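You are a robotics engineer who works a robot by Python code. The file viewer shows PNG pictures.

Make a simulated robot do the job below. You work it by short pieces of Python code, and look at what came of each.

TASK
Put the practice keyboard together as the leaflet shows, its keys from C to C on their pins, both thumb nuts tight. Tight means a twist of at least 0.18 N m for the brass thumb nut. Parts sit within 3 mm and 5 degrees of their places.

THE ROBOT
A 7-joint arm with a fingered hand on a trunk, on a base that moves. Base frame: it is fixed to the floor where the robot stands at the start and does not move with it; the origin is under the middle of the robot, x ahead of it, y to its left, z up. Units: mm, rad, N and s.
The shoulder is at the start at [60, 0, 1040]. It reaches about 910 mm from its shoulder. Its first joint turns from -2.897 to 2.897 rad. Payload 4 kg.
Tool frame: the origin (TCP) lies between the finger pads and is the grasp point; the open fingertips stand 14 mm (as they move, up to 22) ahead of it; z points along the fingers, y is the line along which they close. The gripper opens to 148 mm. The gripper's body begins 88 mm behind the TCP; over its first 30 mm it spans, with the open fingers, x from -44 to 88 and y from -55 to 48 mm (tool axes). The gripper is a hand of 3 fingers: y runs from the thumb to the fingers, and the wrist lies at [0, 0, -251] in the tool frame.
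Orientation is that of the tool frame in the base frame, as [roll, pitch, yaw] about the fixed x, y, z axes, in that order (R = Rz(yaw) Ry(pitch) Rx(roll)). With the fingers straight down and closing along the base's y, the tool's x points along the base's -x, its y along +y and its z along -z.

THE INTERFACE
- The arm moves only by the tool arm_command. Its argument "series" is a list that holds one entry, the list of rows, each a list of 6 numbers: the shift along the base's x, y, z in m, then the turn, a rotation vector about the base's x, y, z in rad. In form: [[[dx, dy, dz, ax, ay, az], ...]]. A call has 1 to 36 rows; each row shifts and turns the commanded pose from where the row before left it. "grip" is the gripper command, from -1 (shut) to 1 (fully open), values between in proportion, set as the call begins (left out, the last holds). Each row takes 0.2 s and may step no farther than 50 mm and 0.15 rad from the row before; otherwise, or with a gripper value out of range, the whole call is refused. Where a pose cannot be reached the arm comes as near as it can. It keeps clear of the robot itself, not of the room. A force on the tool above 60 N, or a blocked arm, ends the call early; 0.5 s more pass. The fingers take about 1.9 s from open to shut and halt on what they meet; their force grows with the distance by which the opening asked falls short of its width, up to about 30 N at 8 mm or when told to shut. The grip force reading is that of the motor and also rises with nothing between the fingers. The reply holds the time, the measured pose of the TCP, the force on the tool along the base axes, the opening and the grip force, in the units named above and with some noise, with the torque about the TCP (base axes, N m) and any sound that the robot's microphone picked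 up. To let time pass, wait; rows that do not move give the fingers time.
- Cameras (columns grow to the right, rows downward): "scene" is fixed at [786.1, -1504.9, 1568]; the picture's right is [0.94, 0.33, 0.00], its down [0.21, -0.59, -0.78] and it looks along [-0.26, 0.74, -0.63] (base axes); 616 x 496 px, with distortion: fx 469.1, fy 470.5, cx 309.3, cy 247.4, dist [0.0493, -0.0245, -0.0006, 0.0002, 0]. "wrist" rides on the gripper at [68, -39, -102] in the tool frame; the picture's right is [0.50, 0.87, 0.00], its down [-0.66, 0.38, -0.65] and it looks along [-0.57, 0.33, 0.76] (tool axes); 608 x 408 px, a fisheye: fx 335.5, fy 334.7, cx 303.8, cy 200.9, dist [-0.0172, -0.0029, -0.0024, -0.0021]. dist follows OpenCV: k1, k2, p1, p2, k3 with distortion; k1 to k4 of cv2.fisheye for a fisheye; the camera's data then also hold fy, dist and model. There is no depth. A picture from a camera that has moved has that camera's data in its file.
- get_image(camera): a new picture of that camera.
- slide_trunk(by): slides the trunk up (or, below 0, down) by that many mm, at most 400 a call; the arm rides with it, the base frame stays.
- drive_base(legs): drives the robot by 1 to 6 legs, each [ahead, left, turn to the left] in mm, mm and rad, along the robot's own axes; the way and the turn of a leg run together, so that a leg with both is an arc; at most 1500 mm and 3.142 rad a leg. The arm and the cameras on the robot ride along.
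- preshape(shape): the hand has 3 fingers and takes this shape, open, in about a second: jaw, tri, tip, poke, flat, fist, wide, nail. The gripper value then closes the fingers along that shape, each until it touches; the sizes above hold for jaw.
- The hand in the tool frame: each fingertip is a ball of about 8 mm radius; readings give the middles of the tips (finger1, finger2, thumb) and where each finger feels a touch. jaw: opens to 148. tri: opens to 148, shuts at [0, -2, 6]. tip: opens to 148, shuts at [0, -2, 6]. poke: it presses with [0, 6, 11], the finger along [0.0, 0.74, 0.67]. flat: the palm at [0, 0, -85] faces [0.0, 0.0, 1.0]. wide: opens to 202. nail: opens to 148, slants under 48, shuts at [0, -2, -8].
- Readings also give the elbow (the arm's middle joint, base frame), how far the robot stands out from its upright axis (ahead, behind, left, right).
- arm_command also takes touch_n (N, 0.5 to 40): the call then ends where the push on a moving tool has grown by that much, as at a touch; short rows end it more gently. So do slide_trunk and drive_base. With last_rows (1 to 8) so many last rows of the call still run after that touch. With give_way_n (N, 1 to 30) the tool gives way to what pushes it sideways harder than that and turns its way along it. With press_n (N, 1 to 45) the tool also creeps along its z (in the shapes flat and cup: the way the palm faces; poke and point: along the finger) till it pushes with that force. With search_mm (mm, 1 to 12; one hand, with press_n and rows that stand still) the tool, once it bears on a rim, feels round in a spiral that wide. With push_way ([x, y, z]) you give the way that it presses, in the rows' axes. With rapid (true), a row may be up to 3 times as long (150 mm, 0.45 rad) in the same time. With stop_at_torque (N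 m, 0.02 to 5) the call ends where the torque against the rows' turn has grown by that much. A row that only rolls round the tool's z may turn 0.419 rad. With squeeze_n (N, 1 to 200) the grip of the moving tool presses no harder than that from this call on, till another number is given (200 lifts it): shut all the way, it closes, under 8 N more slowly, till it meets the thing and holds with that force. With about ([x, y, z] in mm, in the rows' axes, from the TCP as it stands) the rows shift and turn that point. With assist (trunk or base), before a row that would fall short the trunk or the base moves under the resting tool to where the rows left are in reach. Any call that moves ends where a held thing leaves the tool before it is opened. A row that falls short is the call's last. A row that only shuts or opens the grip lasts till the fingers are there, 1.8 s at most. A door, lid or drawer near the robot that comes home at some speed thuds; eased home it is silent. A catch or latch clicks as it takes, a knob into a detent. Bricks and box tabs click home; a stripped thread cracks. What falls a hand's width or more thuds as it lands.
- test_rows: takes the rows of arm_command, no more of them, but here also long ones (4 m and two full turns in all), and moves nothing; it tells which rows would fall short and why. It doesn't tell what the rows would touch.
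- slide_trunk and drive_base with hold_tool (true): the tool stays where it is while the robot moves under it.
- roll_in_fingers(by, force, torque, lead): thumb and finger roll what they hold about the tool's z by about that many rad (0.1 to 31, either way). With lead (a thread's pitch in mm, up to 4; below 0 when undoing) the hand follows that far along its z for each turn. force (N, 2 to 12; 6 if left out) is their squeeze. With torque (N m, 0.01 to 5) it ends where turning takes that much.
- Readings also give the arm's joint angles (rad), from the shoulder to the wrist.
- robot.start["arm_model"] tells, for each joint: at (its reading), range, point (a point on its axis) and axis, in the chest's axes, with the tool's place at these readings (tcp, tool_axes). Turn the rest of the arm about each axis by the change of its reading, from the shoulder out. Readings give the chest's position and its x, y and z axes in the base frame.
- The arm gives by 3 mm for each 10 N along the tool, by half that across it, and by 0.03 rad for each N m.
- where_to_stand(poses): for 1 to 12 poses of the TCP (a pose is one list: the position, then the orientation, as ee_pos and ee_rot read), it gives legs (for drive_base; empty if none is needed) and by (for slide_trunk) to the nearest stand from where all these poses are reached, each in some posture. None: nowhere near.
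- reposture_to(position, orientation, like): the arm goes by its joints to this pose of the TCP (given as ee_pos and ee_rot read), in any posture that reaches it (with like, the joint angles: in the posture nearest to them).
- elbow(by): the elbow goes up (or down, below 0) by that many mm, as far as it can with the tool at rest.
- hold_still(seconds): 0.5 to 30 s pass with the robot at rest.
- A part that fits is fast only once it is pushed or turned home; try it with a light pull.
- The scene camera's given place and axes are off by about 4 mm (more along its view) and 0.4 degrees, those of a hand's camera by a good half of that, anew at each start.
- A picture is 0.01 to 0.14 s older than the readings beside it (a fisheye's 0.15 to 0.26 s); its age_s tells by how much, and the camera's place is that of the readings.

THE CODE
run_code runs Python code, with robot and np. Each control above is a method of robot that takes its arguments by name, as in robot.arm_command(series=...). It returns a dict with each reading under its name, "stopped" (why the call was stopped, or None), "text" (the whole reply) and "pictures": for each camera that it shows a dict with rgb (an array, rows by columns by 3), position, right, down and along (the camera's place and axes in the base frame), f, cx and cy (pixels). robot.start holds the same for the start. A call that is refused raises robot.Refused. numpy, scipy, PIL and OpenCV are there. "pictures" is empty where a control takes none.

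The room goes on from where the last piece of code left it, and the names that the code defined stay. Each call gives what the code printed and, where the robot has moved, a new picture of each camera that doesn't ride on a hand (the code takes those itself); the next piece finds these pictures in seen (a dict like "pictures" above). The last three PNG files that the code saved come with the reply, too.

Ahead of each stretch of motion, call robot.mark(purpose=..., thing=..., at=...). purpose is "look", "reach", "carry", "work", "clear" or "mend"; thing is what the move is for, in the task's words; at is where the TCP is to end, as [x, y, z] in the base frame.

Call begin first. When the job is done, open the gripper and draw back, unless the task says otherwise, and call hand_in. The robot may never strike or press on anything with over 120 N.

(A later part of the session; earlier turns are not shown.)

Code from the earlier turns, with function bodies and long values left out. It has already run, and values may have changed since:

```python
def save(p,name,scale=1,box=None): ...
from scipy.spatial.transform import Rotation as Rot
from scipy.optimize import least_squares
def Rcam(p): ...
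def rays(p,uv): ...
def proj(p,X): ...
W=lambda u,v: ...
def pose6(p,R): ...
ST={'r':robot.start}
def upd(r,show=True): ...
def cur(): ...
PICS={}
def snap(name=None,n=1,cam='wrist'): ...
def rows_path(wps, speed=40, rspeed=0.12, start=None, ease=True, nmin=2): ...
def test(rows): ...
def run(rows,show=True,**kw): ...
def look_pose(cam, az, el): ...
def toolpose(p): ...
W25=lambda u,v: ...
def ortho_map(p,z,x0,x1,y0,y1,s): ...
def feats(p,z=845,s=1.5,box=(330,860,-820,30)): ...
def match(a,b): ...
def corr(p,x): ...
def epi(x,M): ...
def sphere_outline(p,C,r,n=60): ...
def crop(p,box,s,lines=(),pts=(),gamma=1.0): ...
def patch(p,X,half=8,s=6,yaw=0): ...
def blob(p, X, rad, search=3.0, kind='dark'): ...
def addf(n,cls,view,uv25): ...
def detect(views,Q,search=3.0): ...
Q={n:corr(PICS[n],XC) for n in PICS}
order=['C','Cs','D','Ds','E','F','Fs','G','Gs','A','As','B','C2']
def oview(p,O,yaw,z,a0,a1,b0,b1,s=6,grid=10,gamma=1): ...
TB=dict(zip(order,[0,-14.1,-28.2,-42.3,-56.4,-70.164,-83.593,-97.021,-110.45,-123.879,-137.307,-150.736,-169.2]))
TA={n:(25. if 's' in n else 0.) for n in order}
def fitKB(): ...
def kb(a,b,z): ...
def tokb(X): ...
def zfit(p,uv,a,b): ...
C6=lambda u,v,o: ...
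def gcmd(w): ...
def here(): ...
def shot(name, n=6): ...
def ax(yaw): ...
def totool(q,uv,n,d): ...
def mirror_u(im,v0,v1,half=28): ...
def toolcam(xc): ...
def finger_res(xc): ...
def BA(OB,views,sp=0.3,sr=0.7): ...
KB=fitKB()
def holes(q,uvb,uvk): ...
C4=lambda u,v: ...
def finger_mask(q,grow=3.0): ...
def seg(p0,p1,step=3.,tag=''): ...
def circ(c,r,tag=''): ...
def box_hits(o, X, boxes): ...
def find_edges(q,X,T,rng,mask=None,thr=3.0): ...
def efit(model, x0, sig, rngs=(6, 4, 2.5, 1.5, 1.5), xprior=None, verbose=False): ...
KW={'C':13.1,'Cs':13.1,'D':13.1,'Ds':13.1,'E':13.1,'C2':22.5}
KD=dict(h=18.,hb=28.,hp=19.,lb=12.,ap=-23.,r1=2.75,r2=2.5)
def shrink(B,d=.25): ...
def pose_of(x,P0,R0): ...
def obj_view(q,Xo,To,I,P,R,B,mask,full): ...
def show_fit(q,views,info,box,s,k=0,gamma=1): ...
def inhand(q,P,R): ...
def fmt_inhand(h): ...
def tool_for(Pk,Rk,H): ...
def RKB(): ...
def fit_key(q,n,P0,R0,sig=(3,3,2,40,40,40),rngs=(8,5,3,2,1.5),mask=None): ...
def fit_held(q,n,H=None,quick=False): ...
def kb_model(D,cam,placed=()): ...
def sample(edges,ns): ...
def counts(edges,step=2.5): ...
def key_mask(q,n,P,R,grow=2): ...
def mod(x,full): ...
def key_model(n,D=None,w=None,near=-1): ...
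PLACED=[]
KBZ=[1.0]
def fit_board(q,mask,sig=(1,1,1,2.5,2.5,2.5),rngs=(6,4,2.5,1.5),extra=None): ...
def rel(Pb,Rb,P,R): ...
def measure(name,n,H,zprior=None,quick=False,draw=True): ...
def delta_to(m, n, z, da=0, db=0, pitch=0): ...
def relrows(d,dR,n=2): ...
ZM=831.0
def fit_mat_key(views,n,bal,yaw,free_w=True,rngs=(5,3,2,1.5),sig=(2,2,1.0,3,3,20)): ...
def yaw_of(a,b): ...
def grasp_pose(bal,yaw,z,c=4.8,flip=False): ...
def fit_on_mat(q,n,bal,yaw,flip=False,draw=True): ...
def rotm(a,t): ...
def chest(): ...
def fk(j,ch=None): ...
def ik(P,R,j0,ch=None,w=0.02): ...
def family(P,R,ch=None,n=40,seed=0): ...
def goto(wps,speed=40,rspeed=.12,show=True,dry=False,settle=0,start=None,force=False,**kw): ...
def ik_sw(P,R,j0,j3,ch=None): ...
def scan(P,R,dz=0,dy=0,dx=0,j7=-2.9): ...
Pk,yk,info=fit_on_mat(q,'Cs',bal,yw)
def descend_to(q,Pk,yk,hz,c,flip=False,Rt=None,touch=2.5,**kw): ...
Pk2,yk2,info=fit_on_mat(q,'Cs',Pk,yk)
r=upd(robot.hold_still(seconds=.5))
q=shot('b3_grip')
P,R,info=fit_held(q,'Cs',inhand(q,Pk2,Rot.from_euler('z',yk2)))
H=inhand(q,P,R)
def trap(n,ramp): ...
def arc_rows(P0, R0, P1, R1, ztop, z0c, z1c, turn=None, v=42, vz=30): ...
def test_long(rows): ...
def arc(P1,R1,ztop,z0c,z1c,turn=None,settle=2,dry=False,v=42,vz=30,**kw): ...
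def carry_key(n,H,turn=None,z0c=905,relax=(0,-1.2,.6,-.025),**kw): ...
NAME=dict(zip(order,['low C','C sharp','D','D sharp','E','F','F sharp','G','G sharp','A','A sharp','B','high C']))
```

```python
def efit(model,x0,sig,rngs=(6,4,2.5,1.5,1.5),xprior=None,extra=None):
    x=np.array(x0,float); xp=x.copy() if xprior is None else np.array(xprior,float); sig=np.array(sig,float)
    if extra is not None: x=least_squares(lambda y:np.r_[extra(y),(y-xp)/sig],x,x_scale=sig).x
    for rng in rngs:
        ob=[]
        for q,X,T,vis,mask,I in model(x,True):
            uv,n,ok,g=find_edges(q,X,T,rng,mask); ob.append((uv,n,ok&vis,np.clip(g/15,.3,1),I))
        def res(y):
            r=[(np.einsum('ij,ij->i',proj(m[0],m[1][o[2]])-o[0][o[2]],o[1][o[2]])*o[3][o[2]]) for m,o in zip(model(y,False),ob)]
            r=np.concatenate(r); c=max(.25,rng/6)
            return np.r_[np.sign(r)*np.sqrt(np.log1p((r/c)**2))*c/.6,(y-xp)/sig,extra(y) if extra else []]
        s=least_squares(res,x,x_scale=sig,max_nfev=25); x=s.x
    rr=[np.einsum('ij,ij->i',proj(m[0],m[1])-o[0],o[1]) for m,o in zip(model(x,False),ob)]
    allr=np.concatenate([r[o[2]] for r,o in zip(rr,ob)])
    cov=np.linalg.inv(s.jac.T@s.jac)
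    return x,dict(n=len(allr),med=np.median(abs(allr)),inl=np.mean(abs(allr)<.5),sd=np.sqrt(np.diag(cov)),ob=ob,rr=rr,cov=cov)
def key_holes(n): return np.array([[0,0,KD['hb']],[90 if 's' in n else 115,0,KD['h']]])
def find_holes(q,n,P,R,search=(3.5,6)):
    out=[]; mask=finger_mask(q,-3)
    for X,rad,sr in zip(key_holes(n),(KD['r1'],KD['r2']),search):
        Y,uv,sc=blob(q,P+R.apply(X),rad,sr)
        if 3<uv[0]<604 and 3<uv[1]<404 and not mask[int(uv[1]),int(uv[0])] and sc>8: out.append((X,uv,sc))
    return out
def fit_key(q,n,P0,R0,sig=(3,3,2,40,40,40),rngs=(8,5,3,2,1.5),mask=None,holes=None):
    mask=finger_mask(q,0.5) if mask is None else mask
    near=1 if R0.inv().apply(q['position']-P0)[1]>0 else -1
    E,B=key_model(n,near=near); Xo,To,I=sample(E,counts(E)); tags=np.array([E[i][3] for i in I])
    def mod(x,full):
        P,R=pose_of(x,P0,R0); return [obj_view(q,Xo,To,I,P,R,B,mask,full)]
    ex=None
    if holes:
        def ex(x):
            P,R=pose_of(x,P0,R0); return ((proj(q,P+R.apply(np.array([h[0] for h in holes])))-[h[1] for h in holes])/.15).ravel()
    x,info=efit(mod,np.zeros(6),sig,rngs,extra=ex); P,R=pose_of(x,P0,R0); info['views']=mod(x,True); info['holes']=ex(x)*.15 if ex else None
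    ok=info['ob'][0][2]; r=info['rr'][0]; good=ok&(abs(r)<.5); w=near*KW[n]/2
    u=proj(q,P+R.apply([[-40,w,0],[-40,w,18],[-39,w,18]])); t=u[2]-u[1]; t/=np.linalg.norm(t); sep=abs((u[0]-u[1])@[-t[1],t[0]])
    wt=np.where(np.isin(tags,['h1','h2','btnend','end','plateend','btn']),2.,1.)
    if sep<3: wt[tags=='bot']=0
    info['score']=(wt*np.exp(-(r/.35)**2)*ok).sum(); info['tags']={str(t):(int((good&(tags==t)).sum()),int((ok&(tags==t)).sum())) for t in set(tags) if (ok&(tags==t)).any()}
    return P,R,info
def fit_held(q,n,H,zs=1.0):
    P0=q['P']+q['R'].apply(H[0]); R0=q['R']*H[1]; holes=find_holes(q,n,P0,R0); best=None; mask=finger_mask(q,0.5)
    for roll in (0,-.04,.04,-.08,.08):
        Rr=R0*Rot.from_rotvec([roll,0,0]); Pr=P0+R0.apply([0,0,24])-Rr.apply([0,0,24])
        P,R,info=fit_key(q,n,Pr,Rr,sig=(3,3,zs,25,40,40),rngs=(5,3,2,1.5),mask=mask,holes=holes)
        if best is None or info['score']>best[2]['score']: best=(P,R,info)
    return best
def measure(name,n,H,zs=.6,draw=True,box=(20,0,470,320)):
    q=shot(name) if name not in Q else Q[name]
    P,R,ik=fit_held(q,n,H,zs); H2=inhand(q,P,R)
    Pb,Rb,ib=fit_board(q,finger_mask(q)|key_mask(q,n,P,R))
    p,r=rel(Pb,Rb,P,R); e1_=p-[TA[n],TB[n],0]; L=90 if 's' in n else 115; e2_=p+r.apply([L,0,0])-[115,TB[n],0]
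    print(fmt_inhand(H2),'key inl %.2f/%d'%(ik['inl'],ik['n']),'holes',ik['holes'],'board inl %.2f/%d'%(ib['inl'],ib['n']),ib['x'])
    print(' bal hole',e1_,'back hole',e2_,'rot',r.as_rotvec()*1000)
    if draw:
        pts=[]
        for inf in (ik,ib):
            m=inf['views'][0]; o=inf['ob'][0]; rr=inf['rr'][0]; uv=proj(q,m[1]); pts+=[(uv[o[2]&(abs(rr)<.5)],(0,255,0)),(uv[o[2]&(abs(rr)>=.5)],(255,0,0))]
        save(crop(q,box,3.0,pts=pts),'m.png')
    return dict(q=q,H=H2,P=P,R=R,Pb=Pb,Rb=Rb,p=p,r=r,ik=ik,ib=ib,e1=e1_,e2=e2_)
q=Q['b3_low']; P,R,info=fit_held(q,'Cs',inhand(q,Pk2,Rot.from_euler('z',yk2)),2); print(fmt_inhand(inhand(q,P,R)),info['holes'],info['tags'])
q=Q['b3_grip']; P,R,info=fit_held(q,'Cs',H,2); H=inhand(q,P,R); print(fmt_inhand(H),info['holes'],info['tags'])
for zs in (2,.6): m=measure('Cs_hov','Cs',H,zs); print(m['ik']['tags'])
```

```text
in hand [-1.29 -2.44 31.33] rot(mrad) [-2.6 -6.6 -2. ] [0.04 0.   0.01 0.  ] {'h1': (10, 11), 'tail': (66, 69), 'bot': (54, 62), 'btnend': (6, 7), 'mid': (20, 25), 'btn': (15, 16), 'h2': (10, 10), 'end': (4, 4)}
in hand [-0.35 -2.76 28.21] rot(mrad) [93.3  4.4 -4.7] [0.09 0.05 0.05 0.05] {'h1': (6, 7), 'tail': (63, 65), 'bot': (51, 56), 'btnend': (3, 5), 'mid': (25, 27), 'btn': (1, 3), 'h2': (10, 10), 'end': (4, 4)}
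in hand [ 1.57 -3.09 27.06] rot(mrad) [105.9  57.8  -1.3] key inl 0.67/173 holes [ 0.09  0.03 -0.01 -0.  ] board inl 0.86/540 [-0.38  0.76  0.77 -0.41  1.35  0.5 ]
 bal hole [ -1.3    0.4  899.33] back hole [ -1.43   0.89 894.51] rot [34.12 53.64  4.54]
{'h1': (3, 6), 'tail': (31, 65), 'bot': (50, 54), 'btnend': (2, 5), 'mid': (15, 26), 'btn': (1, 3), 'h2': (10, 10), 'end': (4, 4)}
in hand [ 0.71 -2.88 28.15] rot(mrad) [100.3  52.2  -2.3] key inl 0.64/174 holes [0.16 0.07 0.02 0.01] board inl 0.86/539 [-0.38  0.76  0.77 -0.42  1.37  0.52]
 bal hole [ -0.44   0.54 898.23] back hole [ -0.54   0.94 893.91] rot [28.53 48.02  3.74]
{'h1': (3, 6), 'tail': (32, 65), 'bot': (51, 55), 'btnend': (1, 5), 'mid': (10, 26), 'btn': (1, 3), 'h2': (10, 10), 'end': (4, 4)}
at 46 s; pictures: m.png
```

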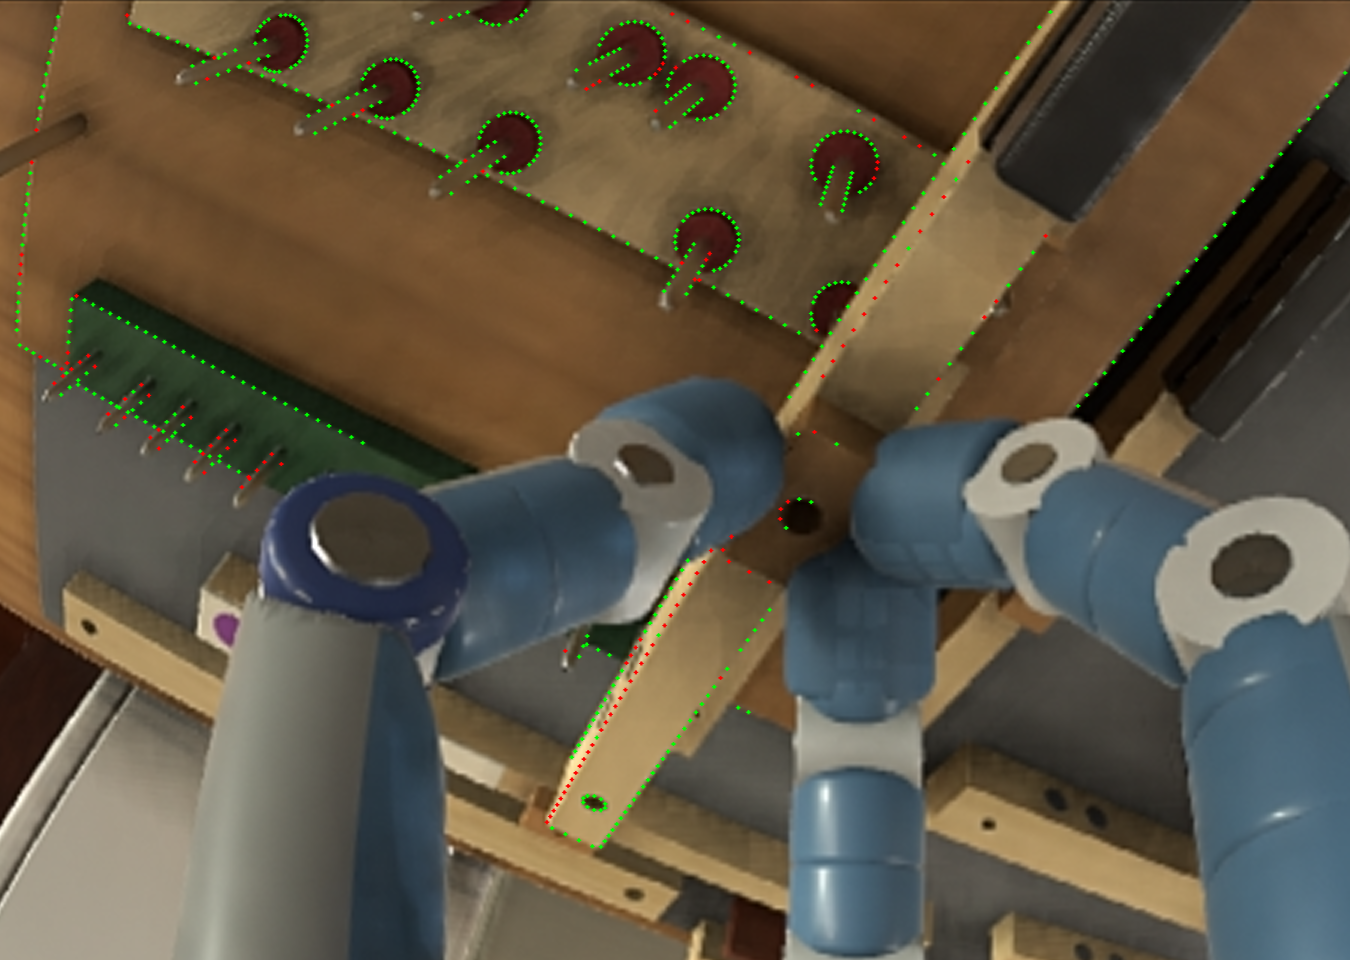

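```python
PIV=np.array([0,0,24.])
def fit_key(q,n,P0,R0,sig=(3,3,2,40,40,40),rngs=(8,5,3,2,1.5),mask=None,holes=None,nonear=False):
    mask=finger_mask(q,0.5) if mask is None else mask
    near=1 if R0.inv().apply(q['position']-P0)[1]>0 else -1
    E,B=key_model(n,near=near)
    if nonear: E=[e for e in E if not(e[3] in('tail','mid','btn') and e[1][1]*near>0)]
    Xo,To,I=sample(E,counts(E)); tags=np.array([E[i][3] for i in I])
    def po(x):
        P,R=pose_of(x,P0+R0.apply(PIV),R0); return P-R.apply(PIV),R
    def mod(x,full):
        P,R=po(x); return [obj_view(q,Xo,To,I,P,R,B,mask,full)]
    ex=None
    if holes:
        def ex(x):
            P,R=po(x); return ((proj(q,P+R.apply(np.array([h[0] for h in holes])))-[h[1] for h in holes])/.15).ravel()
    x,info=efit(mod,np.zeros(6),sig,rngs,extra=ex); P,R=po(x); info['views']=mod(x,True); info['holes']=ex(x)*.15 if ex else None
    ok=info['ob'][0][2]; r=info['rr'][0]; good=ok&(abs(r)<.5); w=near*KW[n]/2
    u=proj(q,P+R.apply([[-40,w,0],[-40,w,18],[-39,w,18]])); t=u[2]-u[1]; t/=np.linalg.norm(t); sep=abs((u[0]-u[1])@[-t[1],t[0]])
    wt=np.where(np.isin(tags,['h1','h2','btnend','end','plateend','btn']),2.,1.)
    if sep<3: wt[tags=='bot']=0
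    info['score']=(wt*np.exp(-(r/.35)**2)*ok).sum(); info['tags']={str(t):(int((good&(tags==t)).sum()),int((ok&(tags==t)).sum())) for t in set(tags) if (ok&(tags==t)).any()}
    return P,R,info
def fit_held(q,n,H,zs=1.0,xs=3):
    P0=q['P']+q['R'].apply(H[0]); R0=q['R']*H[1]; holes=find_holes(q,n,P0,R0,(3.5,9)); best=None; mask=finger_mask(q,0.5)
    for roll in (0,-.04,.04,-.08,.08):
        Rr=R0*Rot.from_rotvec([roll,0,0]); Pr=P0+R0.apply(PIV)-Rr.apply(PIV)
        P,R,info=fit_key(q,n,Pr,Rr,sig=(xs,3,zs,25,50,40),rngs=(5,3,2,1.5),mask=mask,holes=holes,nonear=True)
        if best is None or info['score']>best[2]['score']: best=(P,R,info)
    return best
def measure(name,n,H,zs=.6,xs=.6,draw=True,box=(20,0,470,320)):
    q=shot(name) if name not in Q else Q[name]
    P,R,ik=fit_held(q,n,H,zs,xs); H2=inhand(q,P,R)
    Pb,Rb,ib=fit_board(q,finger_mask(q)|key_mask(q,n,P,R))
    p,r=rel(Pb,Rb,P,R); e1_=p-[TA[n],TB[n],0]; L=90 if 's' in n else 115; e2_=p+r.apply([L,0,0])-[115,TB[n],0]
    print(fmt_inhand(H2),'key inl %.2f/%d'%(ik['inl'],ik['n']),'holes',ik['holes'],'board inl %.2f/%d'%(ib['inl'],ib['n']),ib['x'])
    print(' bal hole',e1_,'back hole',e2_,'rot',r.as_rotvec()*1000)
    if draw:
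        pts=[]
        for inf in (ik,ib):
            m=inf['views'][0]; o=inf['ob'][0]; rr=inf['rr'][0]; uv=proj(q,m[1]); pts+=[(uv[o[2]&(abs(rr)<.5)],(0,255,0)),(uv[o[2]&(abs(rr)>=.5)],(255,0,0))]
        save(crop(q,box,2.6,pts=pts),'m.png')
    return dict(q=q,H=H2,P=P,R=R,Pb=Pb,Rb=Rb,p=p,r=r,ik=ik,ib=ib,e1=e1_,e2=e2_)
m=measure('Cs_hov','Cs',H,2,2,draw=False); m=measure('Cs_hov','Cs',H); print(m['ik']['tags'])
d,dR=delta_to(m,'Cs',895.5); print(d,dR.as_rotvec()*1000)
run(relrows(d,dR,2)+[[0]*6]*2)
m=measure('Cs_hov2','Cs',m['H'],.3,.3)
```

```text
in hand [ 1.86 -3.18 26.7 ] rot(mrad) [107.3  59.6  -1. ] key inl 0.89/123 holes [ 0.05  0.01 -0.05 -0.02] board inl 0.86/540 [-0.38  0.76  0.77 -0.41  1.35  0.5 ]
 bal hole [ -1.59   0.33 899.7 ] back hole [ -1.73   0.85 894.71] rot [35.48 55.54  4.78]
in hand [ 0.84 -2.93 28.  ] rot(mrad) [100.5  53.   -2.3] key inl 0.88/123 holes [ 0.16  0.06 -0.02 -0.01] board inl 0.86/539 [-0.38  0.76  0.77 -0.42  1.37  0.52]
 bal hole [ -0.56   0.5  898.38] back hole [ -0.67   0.9  893.99] rot [28.74 48.84  3.69]
{'h1': (3, 6), 'tail': (30, 31), 'bot': (52, 55), 'btnend': (1, 5), 'mid': (8, 12), 'h2': (10, 10), 'end': (4, 4)}
[-0.73  0.38 -3.03] [-34.36 -45.07  -3.63]
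{'t': 46.5, 'stopped': None, 'ee_pos': [523.5, -576.4, 925.2], 'ee_rot': [-3.04, 0.052, 3.029], 'wrist_force': [-0.7, -0.4, -0.1], 'moment': [0.0, 0.0, 0.0], 'width': 15.8, 'gripper_force': 9.8}
in hand [ 0.88 -2.93 27.98] rot(mrad) [99.5 53.7 -2.5] key inl 0.86/122 holes [ 0.13  0.06 -0.01 -0.01] board inl 0.88/531 [ 0.29  0.45  1.01 -2.5  -0.58  0.89]
 bal hole [ -0.72   0.3  896.12] back hole [ -0.72   0.4  896.01] rot [0.57 1.19 1.08]
at 47 s; pictures: scene, m.png
```

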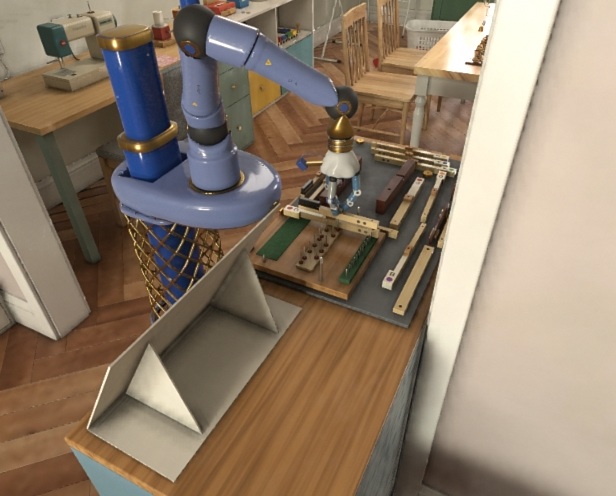

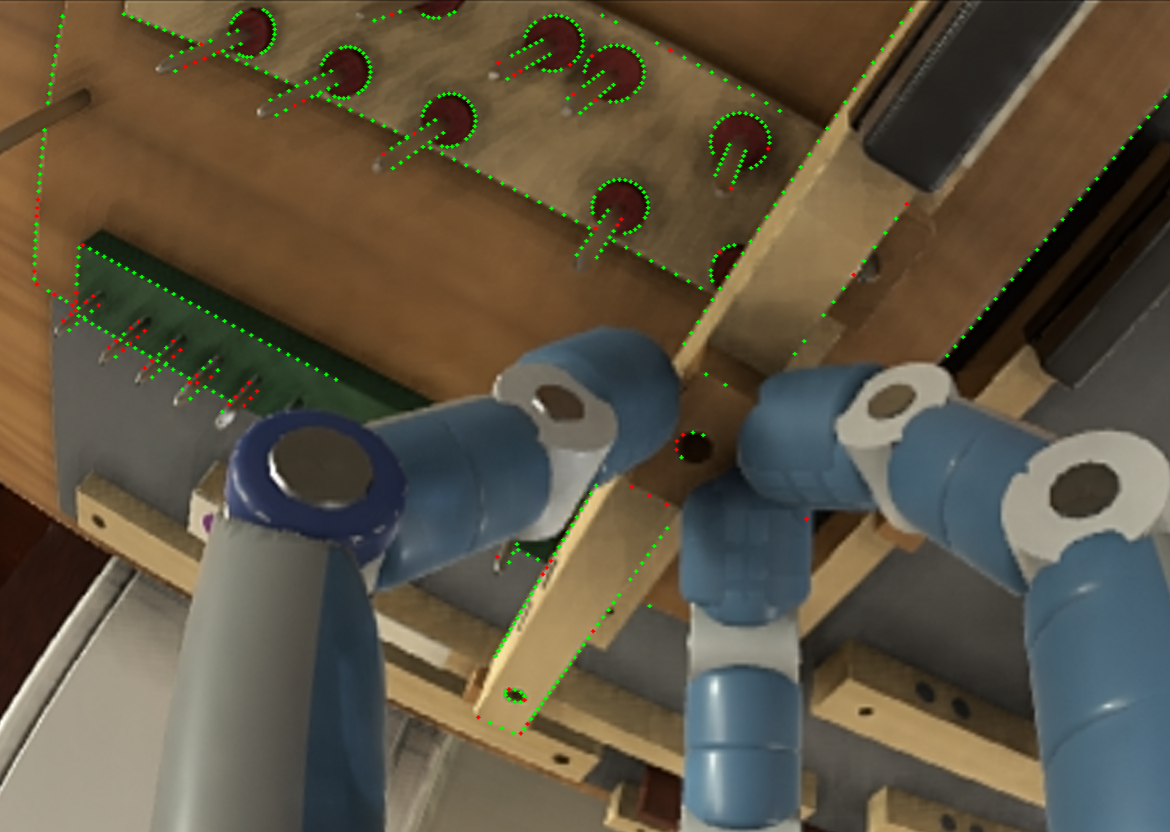

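```python
def insert(m,n,zend=875.,db=-.15,da=0,touch=2.5):
    z0=m['p'][2]; z1=min(z0-.5,895.); d,dR=delta_to(m,n,z1,da,db)
    k=int(np.ceil((z1-5-zend)/4)); rows=relrows(d,dR,1)+[[0,0,-.0025,0,0,0]]*2+[[0,0,-(z1-5-zend)/k/1000,0,0,0]]*k
    r=run(rows+[[0]*6]*2,touch_n=touch); print('mean',r.get('mean force'),r.get('touch')); return r
def release(n,m,w=27,name=None):
    robot.mark(purpose='clear',thing='the %s key'%NAME[n],at=(here()[0]+[0,0,40]).tolist())
    r=upd(robot.arm_command(series=[[[0]*6]],grip=gcmd(w))); print(r['fingertips'],r.get('touch'),[k for k in r if 'sound' in k or 'hear' in k])
    return check_seated(n,name or n+'_rel')
def check_seated(n,name):
    q=shot(name); Pb,Rb,ib=fit_board(q,finger_mask(q)|key_mask(q,n,kb(TA[n],TB[n],861),RKB(),5))
    P0=Pb+Rb.apply([TA[n],TB[n],0]); P,R,ik=fit_key(q,n,P0,Rb,sig=(1,1,3,20,20,10),rngs=(5,3,2,1.5),nonear=True)
    p,r_=rel(Pb,Rb,P,R); print('seated',n,p-[TA[n],TB[n],860],r_.as_rotvec()*1000,'inl %.2f/%d'%(ik['inl'],ik['n']))
    pts=[(proj(q,Pb+Rb.apply([[TA[n],TB[n],32.5],[115,TB[n],23]])),(0,255,255))]
    o=ik['ob'][0]; rr=ik['rr'][0]; uv=proj(q,ik['views'][0][1]); pts+=[(uv[o[2]&(abs(rr)<.5)][::2],(0,255,0)),(uv[o[2]&(abs(rr)>=.5)][::2],(255,0,0))]
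    save(crop(q,(100,0,480,310),3.2,pts=pts),'r.png')
r=insert(m,'Cs')
m2=measure('Cs_in','Cs',m['H'],.3,.3,draw=False)
if not r['stopped'] and abs(m2['e2'][2]-875)<2.5: release('Cs',m2)
```

```text
{'t': 48.5, 'stopped': None, 'ee_pos': [524.4, -577.1, 903.4], 'ee_rot': [-3.04, 0.051, 3.019], 'wrist_force': [-0.2, -0.1, -1.0], 'moment': [-0.01, 0.03, 0.03], 'width': 15.8, 'gripper_force': 9.7}
mean [-0.08, -0.25, -0.48] [[3.9, 3.1, 4.4], [-3.6, 3.8, 3.7], [-0.4, -11.6, 5.6]]
in hand [ 0.93 -2.9  27.96] rot(mrad) [100.9  54.8   1.1] key inl 0.85/123 holes [ 0.19  0.08 -0.18 -0.06] board inl 0.87/546 [-0.27  0.38  0.83 -2.25 -0.35  0.26]
 bal hole [  0.36  -0.1  874.8 ] back hole [  0.36  -0.42 874.49] rot [ 2.36  3.44 -3.51]
{'t': 49.7, 'stopped': None, 'ee_pos': [524.2, -577.3, 903.9], 'ee_rot': [-3.042, 0.053, 3.02], 'wrist_force': [-0.8, -0.8, 0.7], 'moment': [0.02, -0.02, -0.03], 'width': 26.5, 'gripper_force': 0.0}
[[18.5, 10.5, 6.5], [-18.0, 9.8, 5.3], [-0.1, -22.7, 5.7]] [[24.9, 8.8, 12.6], [-38.6, 26.7, -11.8], None] []
seated Cs [ 0.02 -0.66 -0.13] [-5.49 -2.98  0.1 ] inl 0.84/147
at 50 s; pictures: scene, r.png
```

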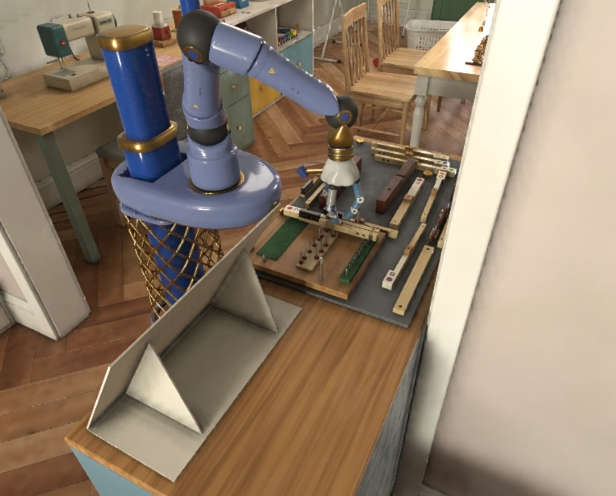

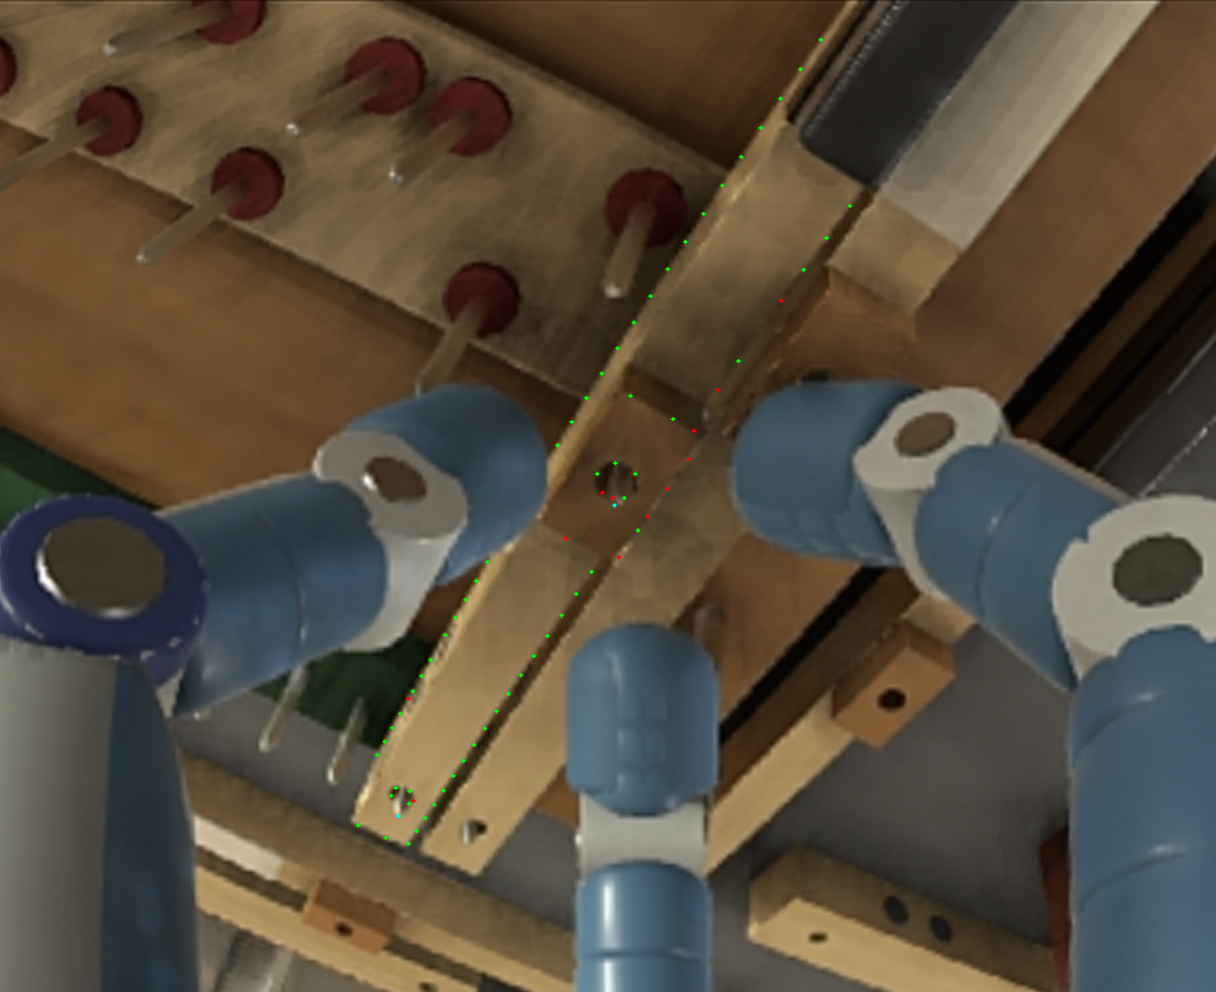

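```python
PLACED.append('Cs')
def approach(n,label,bal,yaw,flip=False,turn=None,hz=28,c=4.8,w=30,up=26,Rt=None,ztop=945,z1c=900):
    G,RG=grasp_pose(bal,yaw,ZM+hz,c,flip); RG=Rt or RG
    robot.mark(purpose='reach',thing=label,at=G.tolist())
    arc(G+[0,0,up],RG,ztop,935,z1c,turn,grip=gcmd(w))
    q=shot(n+'_pre'); Pk,yk,info=fit_on_mat(q,n,bal,yaw); return q,Pk,yk
def grab(n,q,Pk,yk,flip=False,hz=28,c=4.8,sq=14,Rt=None,draw=True):
    r=descend_to(q,Pk,yk,hz,c,flip,Rt)
    q=shot(n+'_low'); Pk2,yk2,info=fit_on_mat(q,n,Pk,yk,draw=False); H0=inhand(q,Pk2,Rot.from_euler('z',yk2)); print(fmt_inhand(H0))
    g=H0[0]+H0[1].apply(PIV)
    if abs(g[0])>3 or abs(g[1]+c)>2.5 or abs(H0[0][2]-hz)>2.2: raise RuntimeError('key not between the fingers as planned')
    r=upd(robot.arm_command(series=[[[0]*6]],grip=-1,squeeze_n=sq)); print(r['fingertips'],r.get('touch'))
    q=shot(n+'_grip'); t=q['tips']; Rh=H0[1]*Rot.from_rotvec([-.07 if flip else .07,0,0]); g=np.array([g[0],(t[0,1]+t[1,1])/4+t[2,1]/2,g[2]-1.5])
    P,R,info=fit_held(q,n,(g-Rh.apply(PIV),Rh),1.,1.5); H=inhand(q,P,R); print(fmt_inhand(H),'inl %.2f'%info['inl'],info['holes'])
    if draw: save(show_fit(q,info['views'],info,(130,0,480,310),2.8),'g.png')
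    return H
q,Pk,yk=approach('D','the D key',np.array([727.5,-308.8]),-1.628)
```

```text
Traceback (most recent call last):
  File "code54", line 18, in <module>
    q,Pk,yk=approach('D','the D key',np.array([727.5,-308.8]),-1.628)
            ~~~~~~~~^^^^^^^^^^^^^^^^^^^^^^^^^^^^^^^^^^^^^^^^^^^^^^^^^
  File "code54", line 6, in approach
    arc(G+[0,0,up],RG,ztop,935,z1c,turn,grip=gcmd(w))
    ~~~^^^^^^^^^^^^^^^^^^^^^^^^^^^^^^^^^^^^^^^^^^^^^^
  File "code50", line 35, in arc
    if 'every row is in reach' not in t: raise RuntimeError(t)
                                         ^^^^^^^^^^^^^^^^^^^^^
RuntimeError: would fall short: row 12, 13, 14, 15 (row 12: joint 1 at its end (1 is at the shoulder); short by 27.0 mm and 0.122 rad; another posture of the arm reaches the last pose; with assist the robot looks for a place from which the rows are in reach)
fingertips at the last pose, as now bent (base frame): [[744.0, -292.0, 878.0], [742.0, -328.0, 879.0], [711.0, -308.0, 878.0]]
at 50 s; pictures: scene
```

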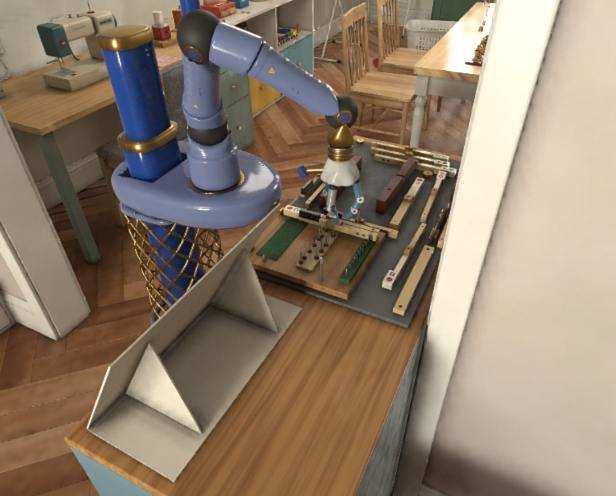

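```python
j=np.array(ST['r']['joint angles']); P0,R0=here()
Pa=P0+[0,0,60]; ja,e=ik(Pa,R0,j); print(ja,e)
GD,RD=grasp_pose(np.array([727.5,-308.8]),-1.628,ZM+28+95)
for j3 in (0,.5,1.0):
    jb,e=ik_sw(GD,RD,np.array([-.3,.9,j3,.7,-.3,1.4,1.]),j3); print('target',jb,e)
    for s in np.linspace(0,1,9):
        p,r,pts,_=fk(ja+s*(jb-ja)); print('  ',p.round(),'z',r[:,2].round(2),'elbow',pts[3].round(),'wrist',pts[5].round())
# wall behind the table
for n,o in [('door edge low',dict(k1=(556,965),k2=(342,700))),]: pass
save(crop(PICS['k2'],(0,200,420,408),3.4,gamma=.8),'t.png')
```

```text
[-2.06 -0.51 -1.85  1.94 -0.68  1.11 -1.06] 7.350930362891228e-07
target [-0.39  1.04  0.    0.56 -0.    1.54  0.33] 5.187035030893903e-13
   [ 524. -577.  965.] z [ 0.04 -0.11 -0.99] elbow [ 219. -631. 1329.] wrist [ 513. -551. 1214.]
   [ 559. -583. 1091.] z [ 0.25 -0.2  -0.95] elbow [ 177. -582. 1359.] wrist [ 497. -532. 1328.]
   [ 576. -551. 1192.] z [ 0.39 -0.3  -0.87] elbow [ 157. -519. 1375.] wrist [ 478. -476. 1410.]
   [ 593. -490. 1248.] z [ 0.46 -0.37 -0.8 ] elbow [ 165. -453. 1375.] wrist [ 477. -396. 1449.]
   [ 620. -418. 1249.] z [ 0.48 -0.41 -0.78] elbow [ 197. -397. 1360.] wrist [ 501. -316. 1444.]
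   [ 656. -356. 1201.] z [ 0.43 -0.4  -0.81] elbow [ 249. -360. 1330.] wrist [ 549. -256. 1404.]
   [ 691. -317. 1121.] z [ 0.32 -0.34 -0.88] elbow [ 310. -347. 1288.] wrist [ 610. -233. 1343.]
   [ 716. -303. 1032.] z [ 0.17 -0.21 -0.96] elbow [ 371. -361. 1237.] wrist [ 674. -250. 1273.]
   [ 732. -309.  954.] z [ 0.  0. -1.] elbow [ 420. -398. 1179.] wrist [ 732. -309. 1205.]
target [-0.25  1.07  0.5   0.56 -0.43  1.56  0.46] 1.710553915415211e-13
   [ 524. -577.  965.] z [ 0.04 -0.11 -0.99] elbow [ 219. -631. 1329.] wrist [ 513. -551. 1214.]
   [ 565. -576. 1103.] z [ 0.29 -0.24 -0.93] elbow [ 175. -579. 1360.] wrist [ 493. -516. 1335.]
   [ 582. -532. 1210.] z [ 0.44 -0.36 -0.82] elbow [ 156. -513. 1376.] wrist [ 471. -441. 1415.]
   [ 598. -457. 1260.] z [ 0.52 -0.45 -0.73] elbow [ 166. -445. 1374.] wrist [ 468. -345. 1442.]
   [ 626. -378. 1248.] z [ 0.53 -0.48 -0.7 ] elbow [ 203. -390. 1356.] wrist [ 493. -258. 1423.]
   [ 660. -317. 1186.] z [ 0.48 -0.46 -0.75] elbow [ 259. -357. 1324.] wrist [ 541. -201. 1373.]
   [ 691. -286. 1101.] z [ 0.35 -0.39 -0.85] elbow [ 323. -351. 1280.] wrist [ 602. -188. 1314.]
   [ 714. -284. 1018.] z [ 0.18 -0.25 -0.95] elbow [ 382. -374. 1229.] wrist [ 669. -222. 1257.]
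   [ 732. -309.  954.] z [ 0.  0. -1.] elbow [ 428. -421. 1174.] wrist [ 732. -309. 1205.]
target [-0.15  1.16  1.    0.56 -0.88  1.65  0.56] 1.3621129296275925e-13
   [ 524. -577.  965.] z [ 0.04 -0.11 -0.99] elbow [ 219. -631. 1329.] wrist [ 513. -551. 1214.]
   [ 569. -567. 1117.] z [ 0.32 -0.28 -0.9 ] elbow [ 172. -574. 1362.] wrist [ 488. -497. 1343.]
   [ 585. -506. 1229.] z [ 0.5  -0.43 -0.75] elbow [ 154. -502. 1377.] wrist [ 460. -399. 1418.]
   [ 601. -414. 1271.] z [ 0.58 -0.51 -0.63] elbow [ 169. -430. 1372.] wrist [ 454. -285. 1429.]
   [ 627. -324. 1243.] z [ 0.6  -0.53 -0.6 ] elbow [ 211. -375. 1349.] wrist [ 476. -191. 1392.]
   [ 658. -264. 1169.] z [ 0.55 -0.51 -0.67] elbow [ 272. -346. 1312.] wrist [ 521. -137. 1336.]
   [ 686. -242. 1082.] z [ 0.41 -0.43 -0.8 ] elbow [ 338. -349. 1265.] wrist [ 582. -134. 1283.]
   [ 709. -257. 1007.] z [ 0.21 -0.27 -0.94] elbow [ 397. -382. 1213.] wrist [ 657. -189. 1243.]
   [ 732. -309.  954.] z [ 0.  0. -1.] elbow [ 438. -440. 1157.] wrist [ 732. -309. 1205.]
at 50 s; pictures: t.png
```

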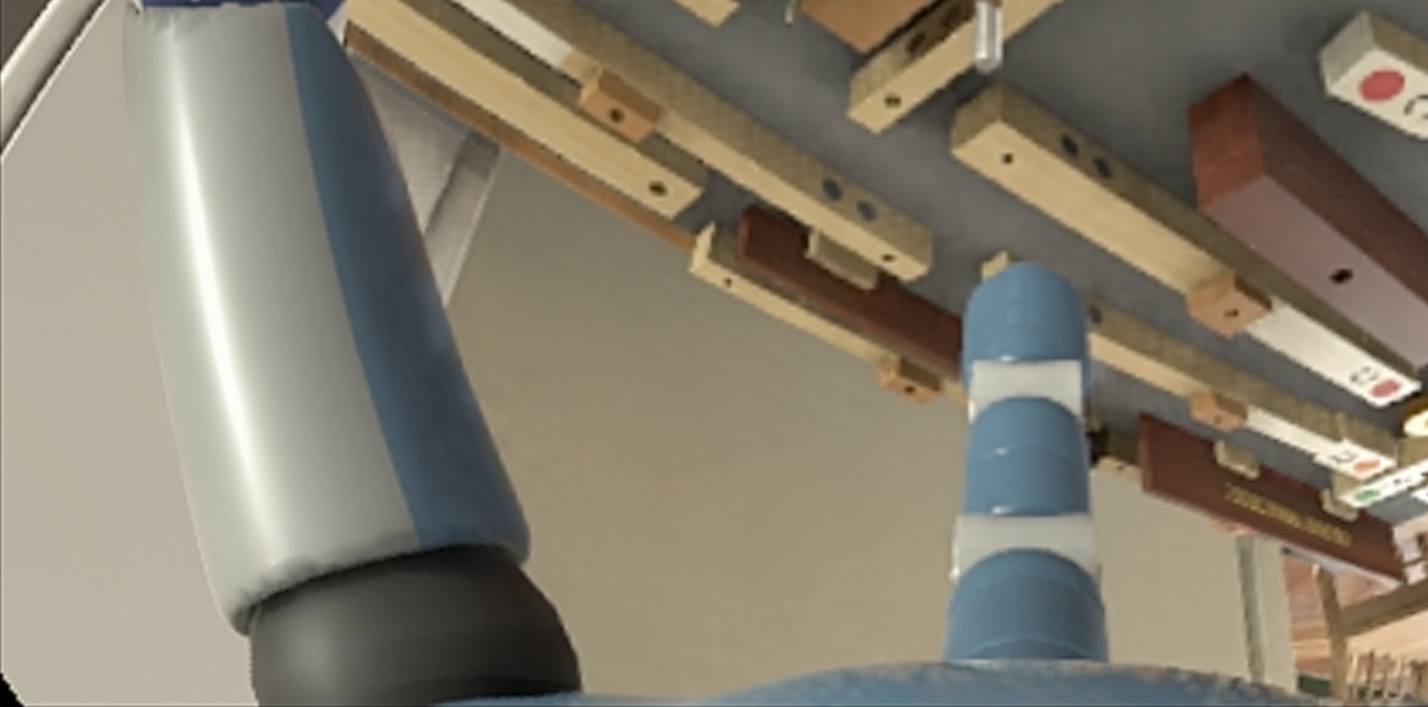

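```python
def tri2(obs):
    A=np.zeros((2,2));b=np.zeros(2)
    for p,uv in obs:
        d=rays(p,uv)[0][:2]; d/=np.linalg.norm(d); M_=np.eye(2)-np.outer(d,d); A+=M_; b+=M_@p['position'][:2]
    return np.linalg.solve(A,b)
c34=lambda u,v:((u+.5)/3.4-.5,(v+.5)/3.4-.5+200)
print('door casing',tri2([(Q['k2'],c34(478,220)),(Q['k1'],W25(596,880)),(Q['a1'],W(485,700)),(Q['C_hov'],W25(447,820))]))
print('wall end',tri2([(Q['k2'],c34(1247,600)),(Q['a1'],W(822,720)),(Q['start'],W(525,700)),(Q['k3c'],W25(385,800))]))
print('door edge',tri2([(Q['k1'],W25(330,735)),(Q['a1'],W(322,590)),(Q['C_hov'],W25(62,720))]))
```

```text
door casing [ 826.37 -610.51]
wall end [964.7  -26.53]
door edge [ 771.81 -793.47]
at 50 s; pictures: none, as the robot has not moved
```

```python
robot.mark(purpose='clear',thing='the C sharp key',at=Pa.tolist())
goto([(Pa,R0)],speed=30,grip=gcmd(30))
GD,RD=grasp_pose(np.array([727.5,-308.8]),-1.628,ZM+28+100)
robot.mark(purpose='reach',thing='the D key',at=(GD-[0,0,100]).tolist())
try:
    r=upd(robot.reposture_to(position=GD.tolist(),orientation=RD.as_euler('xyz').tolist(),like=[-0.39,1.04,0,0.56,0,1.54,0.33])); print(r['joint angles'],r['chest position'])
    upd(robot.hold_still(seconds=.5)); q=shot('D_high'); save(q,'w.png',2.5)
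except robot.Refused as e: print('refused',e)
```

```text
{'t': 50.7, 'stopped': None, 'ee_pos': [522.9, -576.8, 964.9], 'ee_rot': [-3.04, 0.053, 3.02], 'wrist_force': [-1.0, -0.4, -1.0], 'moment': [-0.03, 0.01, 0.03], 'width': 28.6, 'gripper_force': 0.1}
err [-0.87  0.72 -0.58] [-1.7  0.4 -0.1] j [-2.066, -0.503, -1.859, 1.943, -0.668, 1.107, -1.07] tips [[19.9, 12.1, 5.9], [-19.5, 11.0, 5.0], [0.2, -23.4, 6.5]]
{'t': 53.9, 'stopped': None, 'ee_pos': [732.5, -308.3, 959.5], 'ee_rot': [3.14, -0.002, 1.512], 'wrist_force': [-0.3, 0.0, 0.2], 'moment': [0.02, 0.03, -0.01], 'width': 28.6, 'gripper_force': 0.0}
[-0.384, 1.042, 0.019, 0.539, -0.016, 1.559, 0.339] [63.1, -475.2, 1038.1]
{'t': 54.4, 'stopped': None, 'ee_pos': [732.6, -308.4, 959.7], 'ee_rot': [3.138, 0.0, 1.514], 'wrist_force': [1.0, 0.8, 0.5], 'moment': [0.0, 0.02, 0.01], 'width': 28.6, 'gripper_force': 0.1}
at 54 s; pictures: scene, w.png
```

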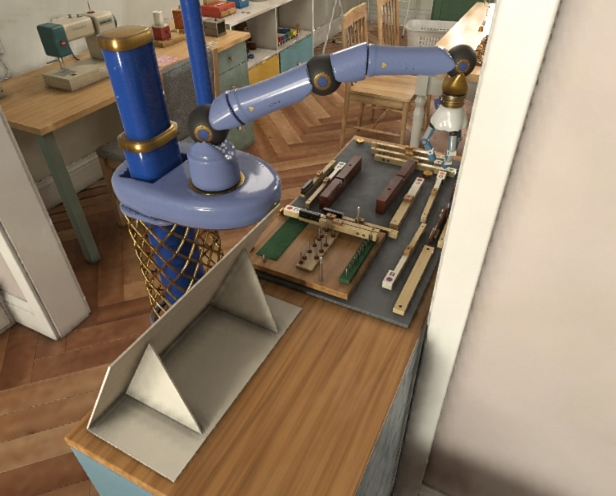

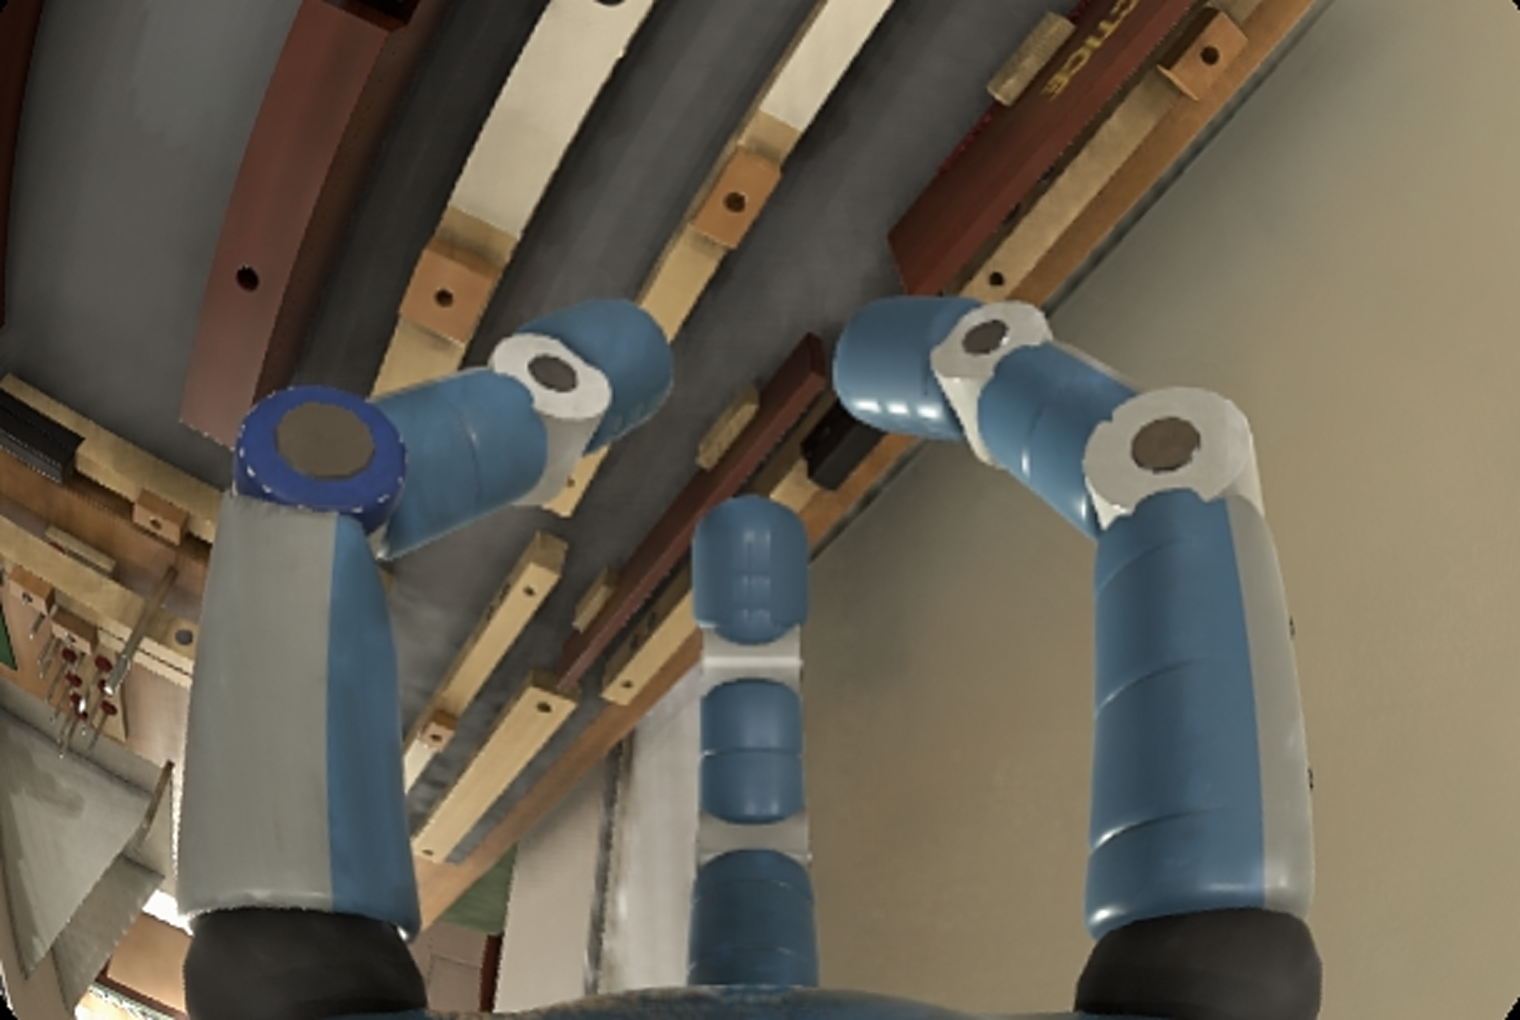

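```python
Pk,yk,info=fit_on_mat(Q['D_high'],'D',np.array([727.5,-308.8]),-1.628,draw=False)
G,RG=grasp_pose(Pk,yk,ZM+28)
robot.mark(purpose='reach',thing='the D key',at=G.tolist())
goto([(G+[0,0,24],RG)],speed=28,settle=2)
q=shot('D_pre'); Pk,yk,info=fit_on_mat(q,'D',Pk,yk)
H=grab('D',q,Pk,yk)
```

```text
D on mat [ 727.43 -308.58  831.94] yaw -1.634 moved [-0.07  0.22  0.94] inl 0.93/161 score 158
{'t': 55.7, 'stopped': None, 'ee_pos': [732.4, -309.7, 881.2], 'ee_rot': [3.141, 0.0, 1.506], 'wrist_force': [-0.2, 0.7, -0.3], 'moment': [0.04, 0.02, 0.01], 'width': 28.6, 'gripper_force': 0.1}
err [-0.27 -0.27 -1.55] [ 0.1 -0.4 -2.2] j [-0.382, 1.054, 0.016, 0.754, -0.016, 1.333, 0.347] tips [[19.9, 12.1, 5.9], [-19.5, 11.0, 5.0], [0.2, -23.4, 6.5]]
D on mat [ 726.68 -308.76  831.51] yaw -1.635 moved [-0.75 -0.19  0.51] inl 0.91/228 score 200
{'t': 57.3, 'stopped': None, 'ee_pos': [733.0, -310.3, 860.9], 'ee_rot': [3.139, 0.0, 1.506], 'wrist_force': [-0.1, 0.2, 0.3], 'moment': [0.0, 0.02, 0.05], 'width': 28.6, 'gripper_force': 0.1}
[-0.15, 0.15, 0.04] [[19.9, 12.1, 5.9], [-19.5, 11.0, 5.0], [0.2, -23.4, 6.5]] None
D on mat [ 727.53 -309.35  831.62] yaw -1.634 moved [ 0.85 -0.59  0.62] inl 0.92/244 score 223
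in hand [-0.03 -5.28 29.06] rot(mrad) [-2.1  1.   1.1]
{'t': 58.6, 'stopped': None, 'ee_pos': [733.0, -310.3, 860.7], 'ee_rot': [3.139, 0.0, 1.506], 'wrist_force': [-0.1, 0.3, 0.1], 'moment': [-0.02, -0.01, 0.01], 'width': 15.4, 'gripper_force': 14.1}
[[6.4, 7.7, 2.3], [-5.8, 7.8, 3.1], [0.1, -15.6, 5.1]] [[4.9, 3.7, 5.0], [-5.2, 3.4, 4.8], [-0.4, -11.9, 6.7]]
in hand [ 0.81 -2.25 26.59] rot(mrad) [88.9 10.4 -6.5] inl 0.93 [0.15 0.17 0.07 0.04]
at 59 s; pictures: scene, m.png, g.png
```

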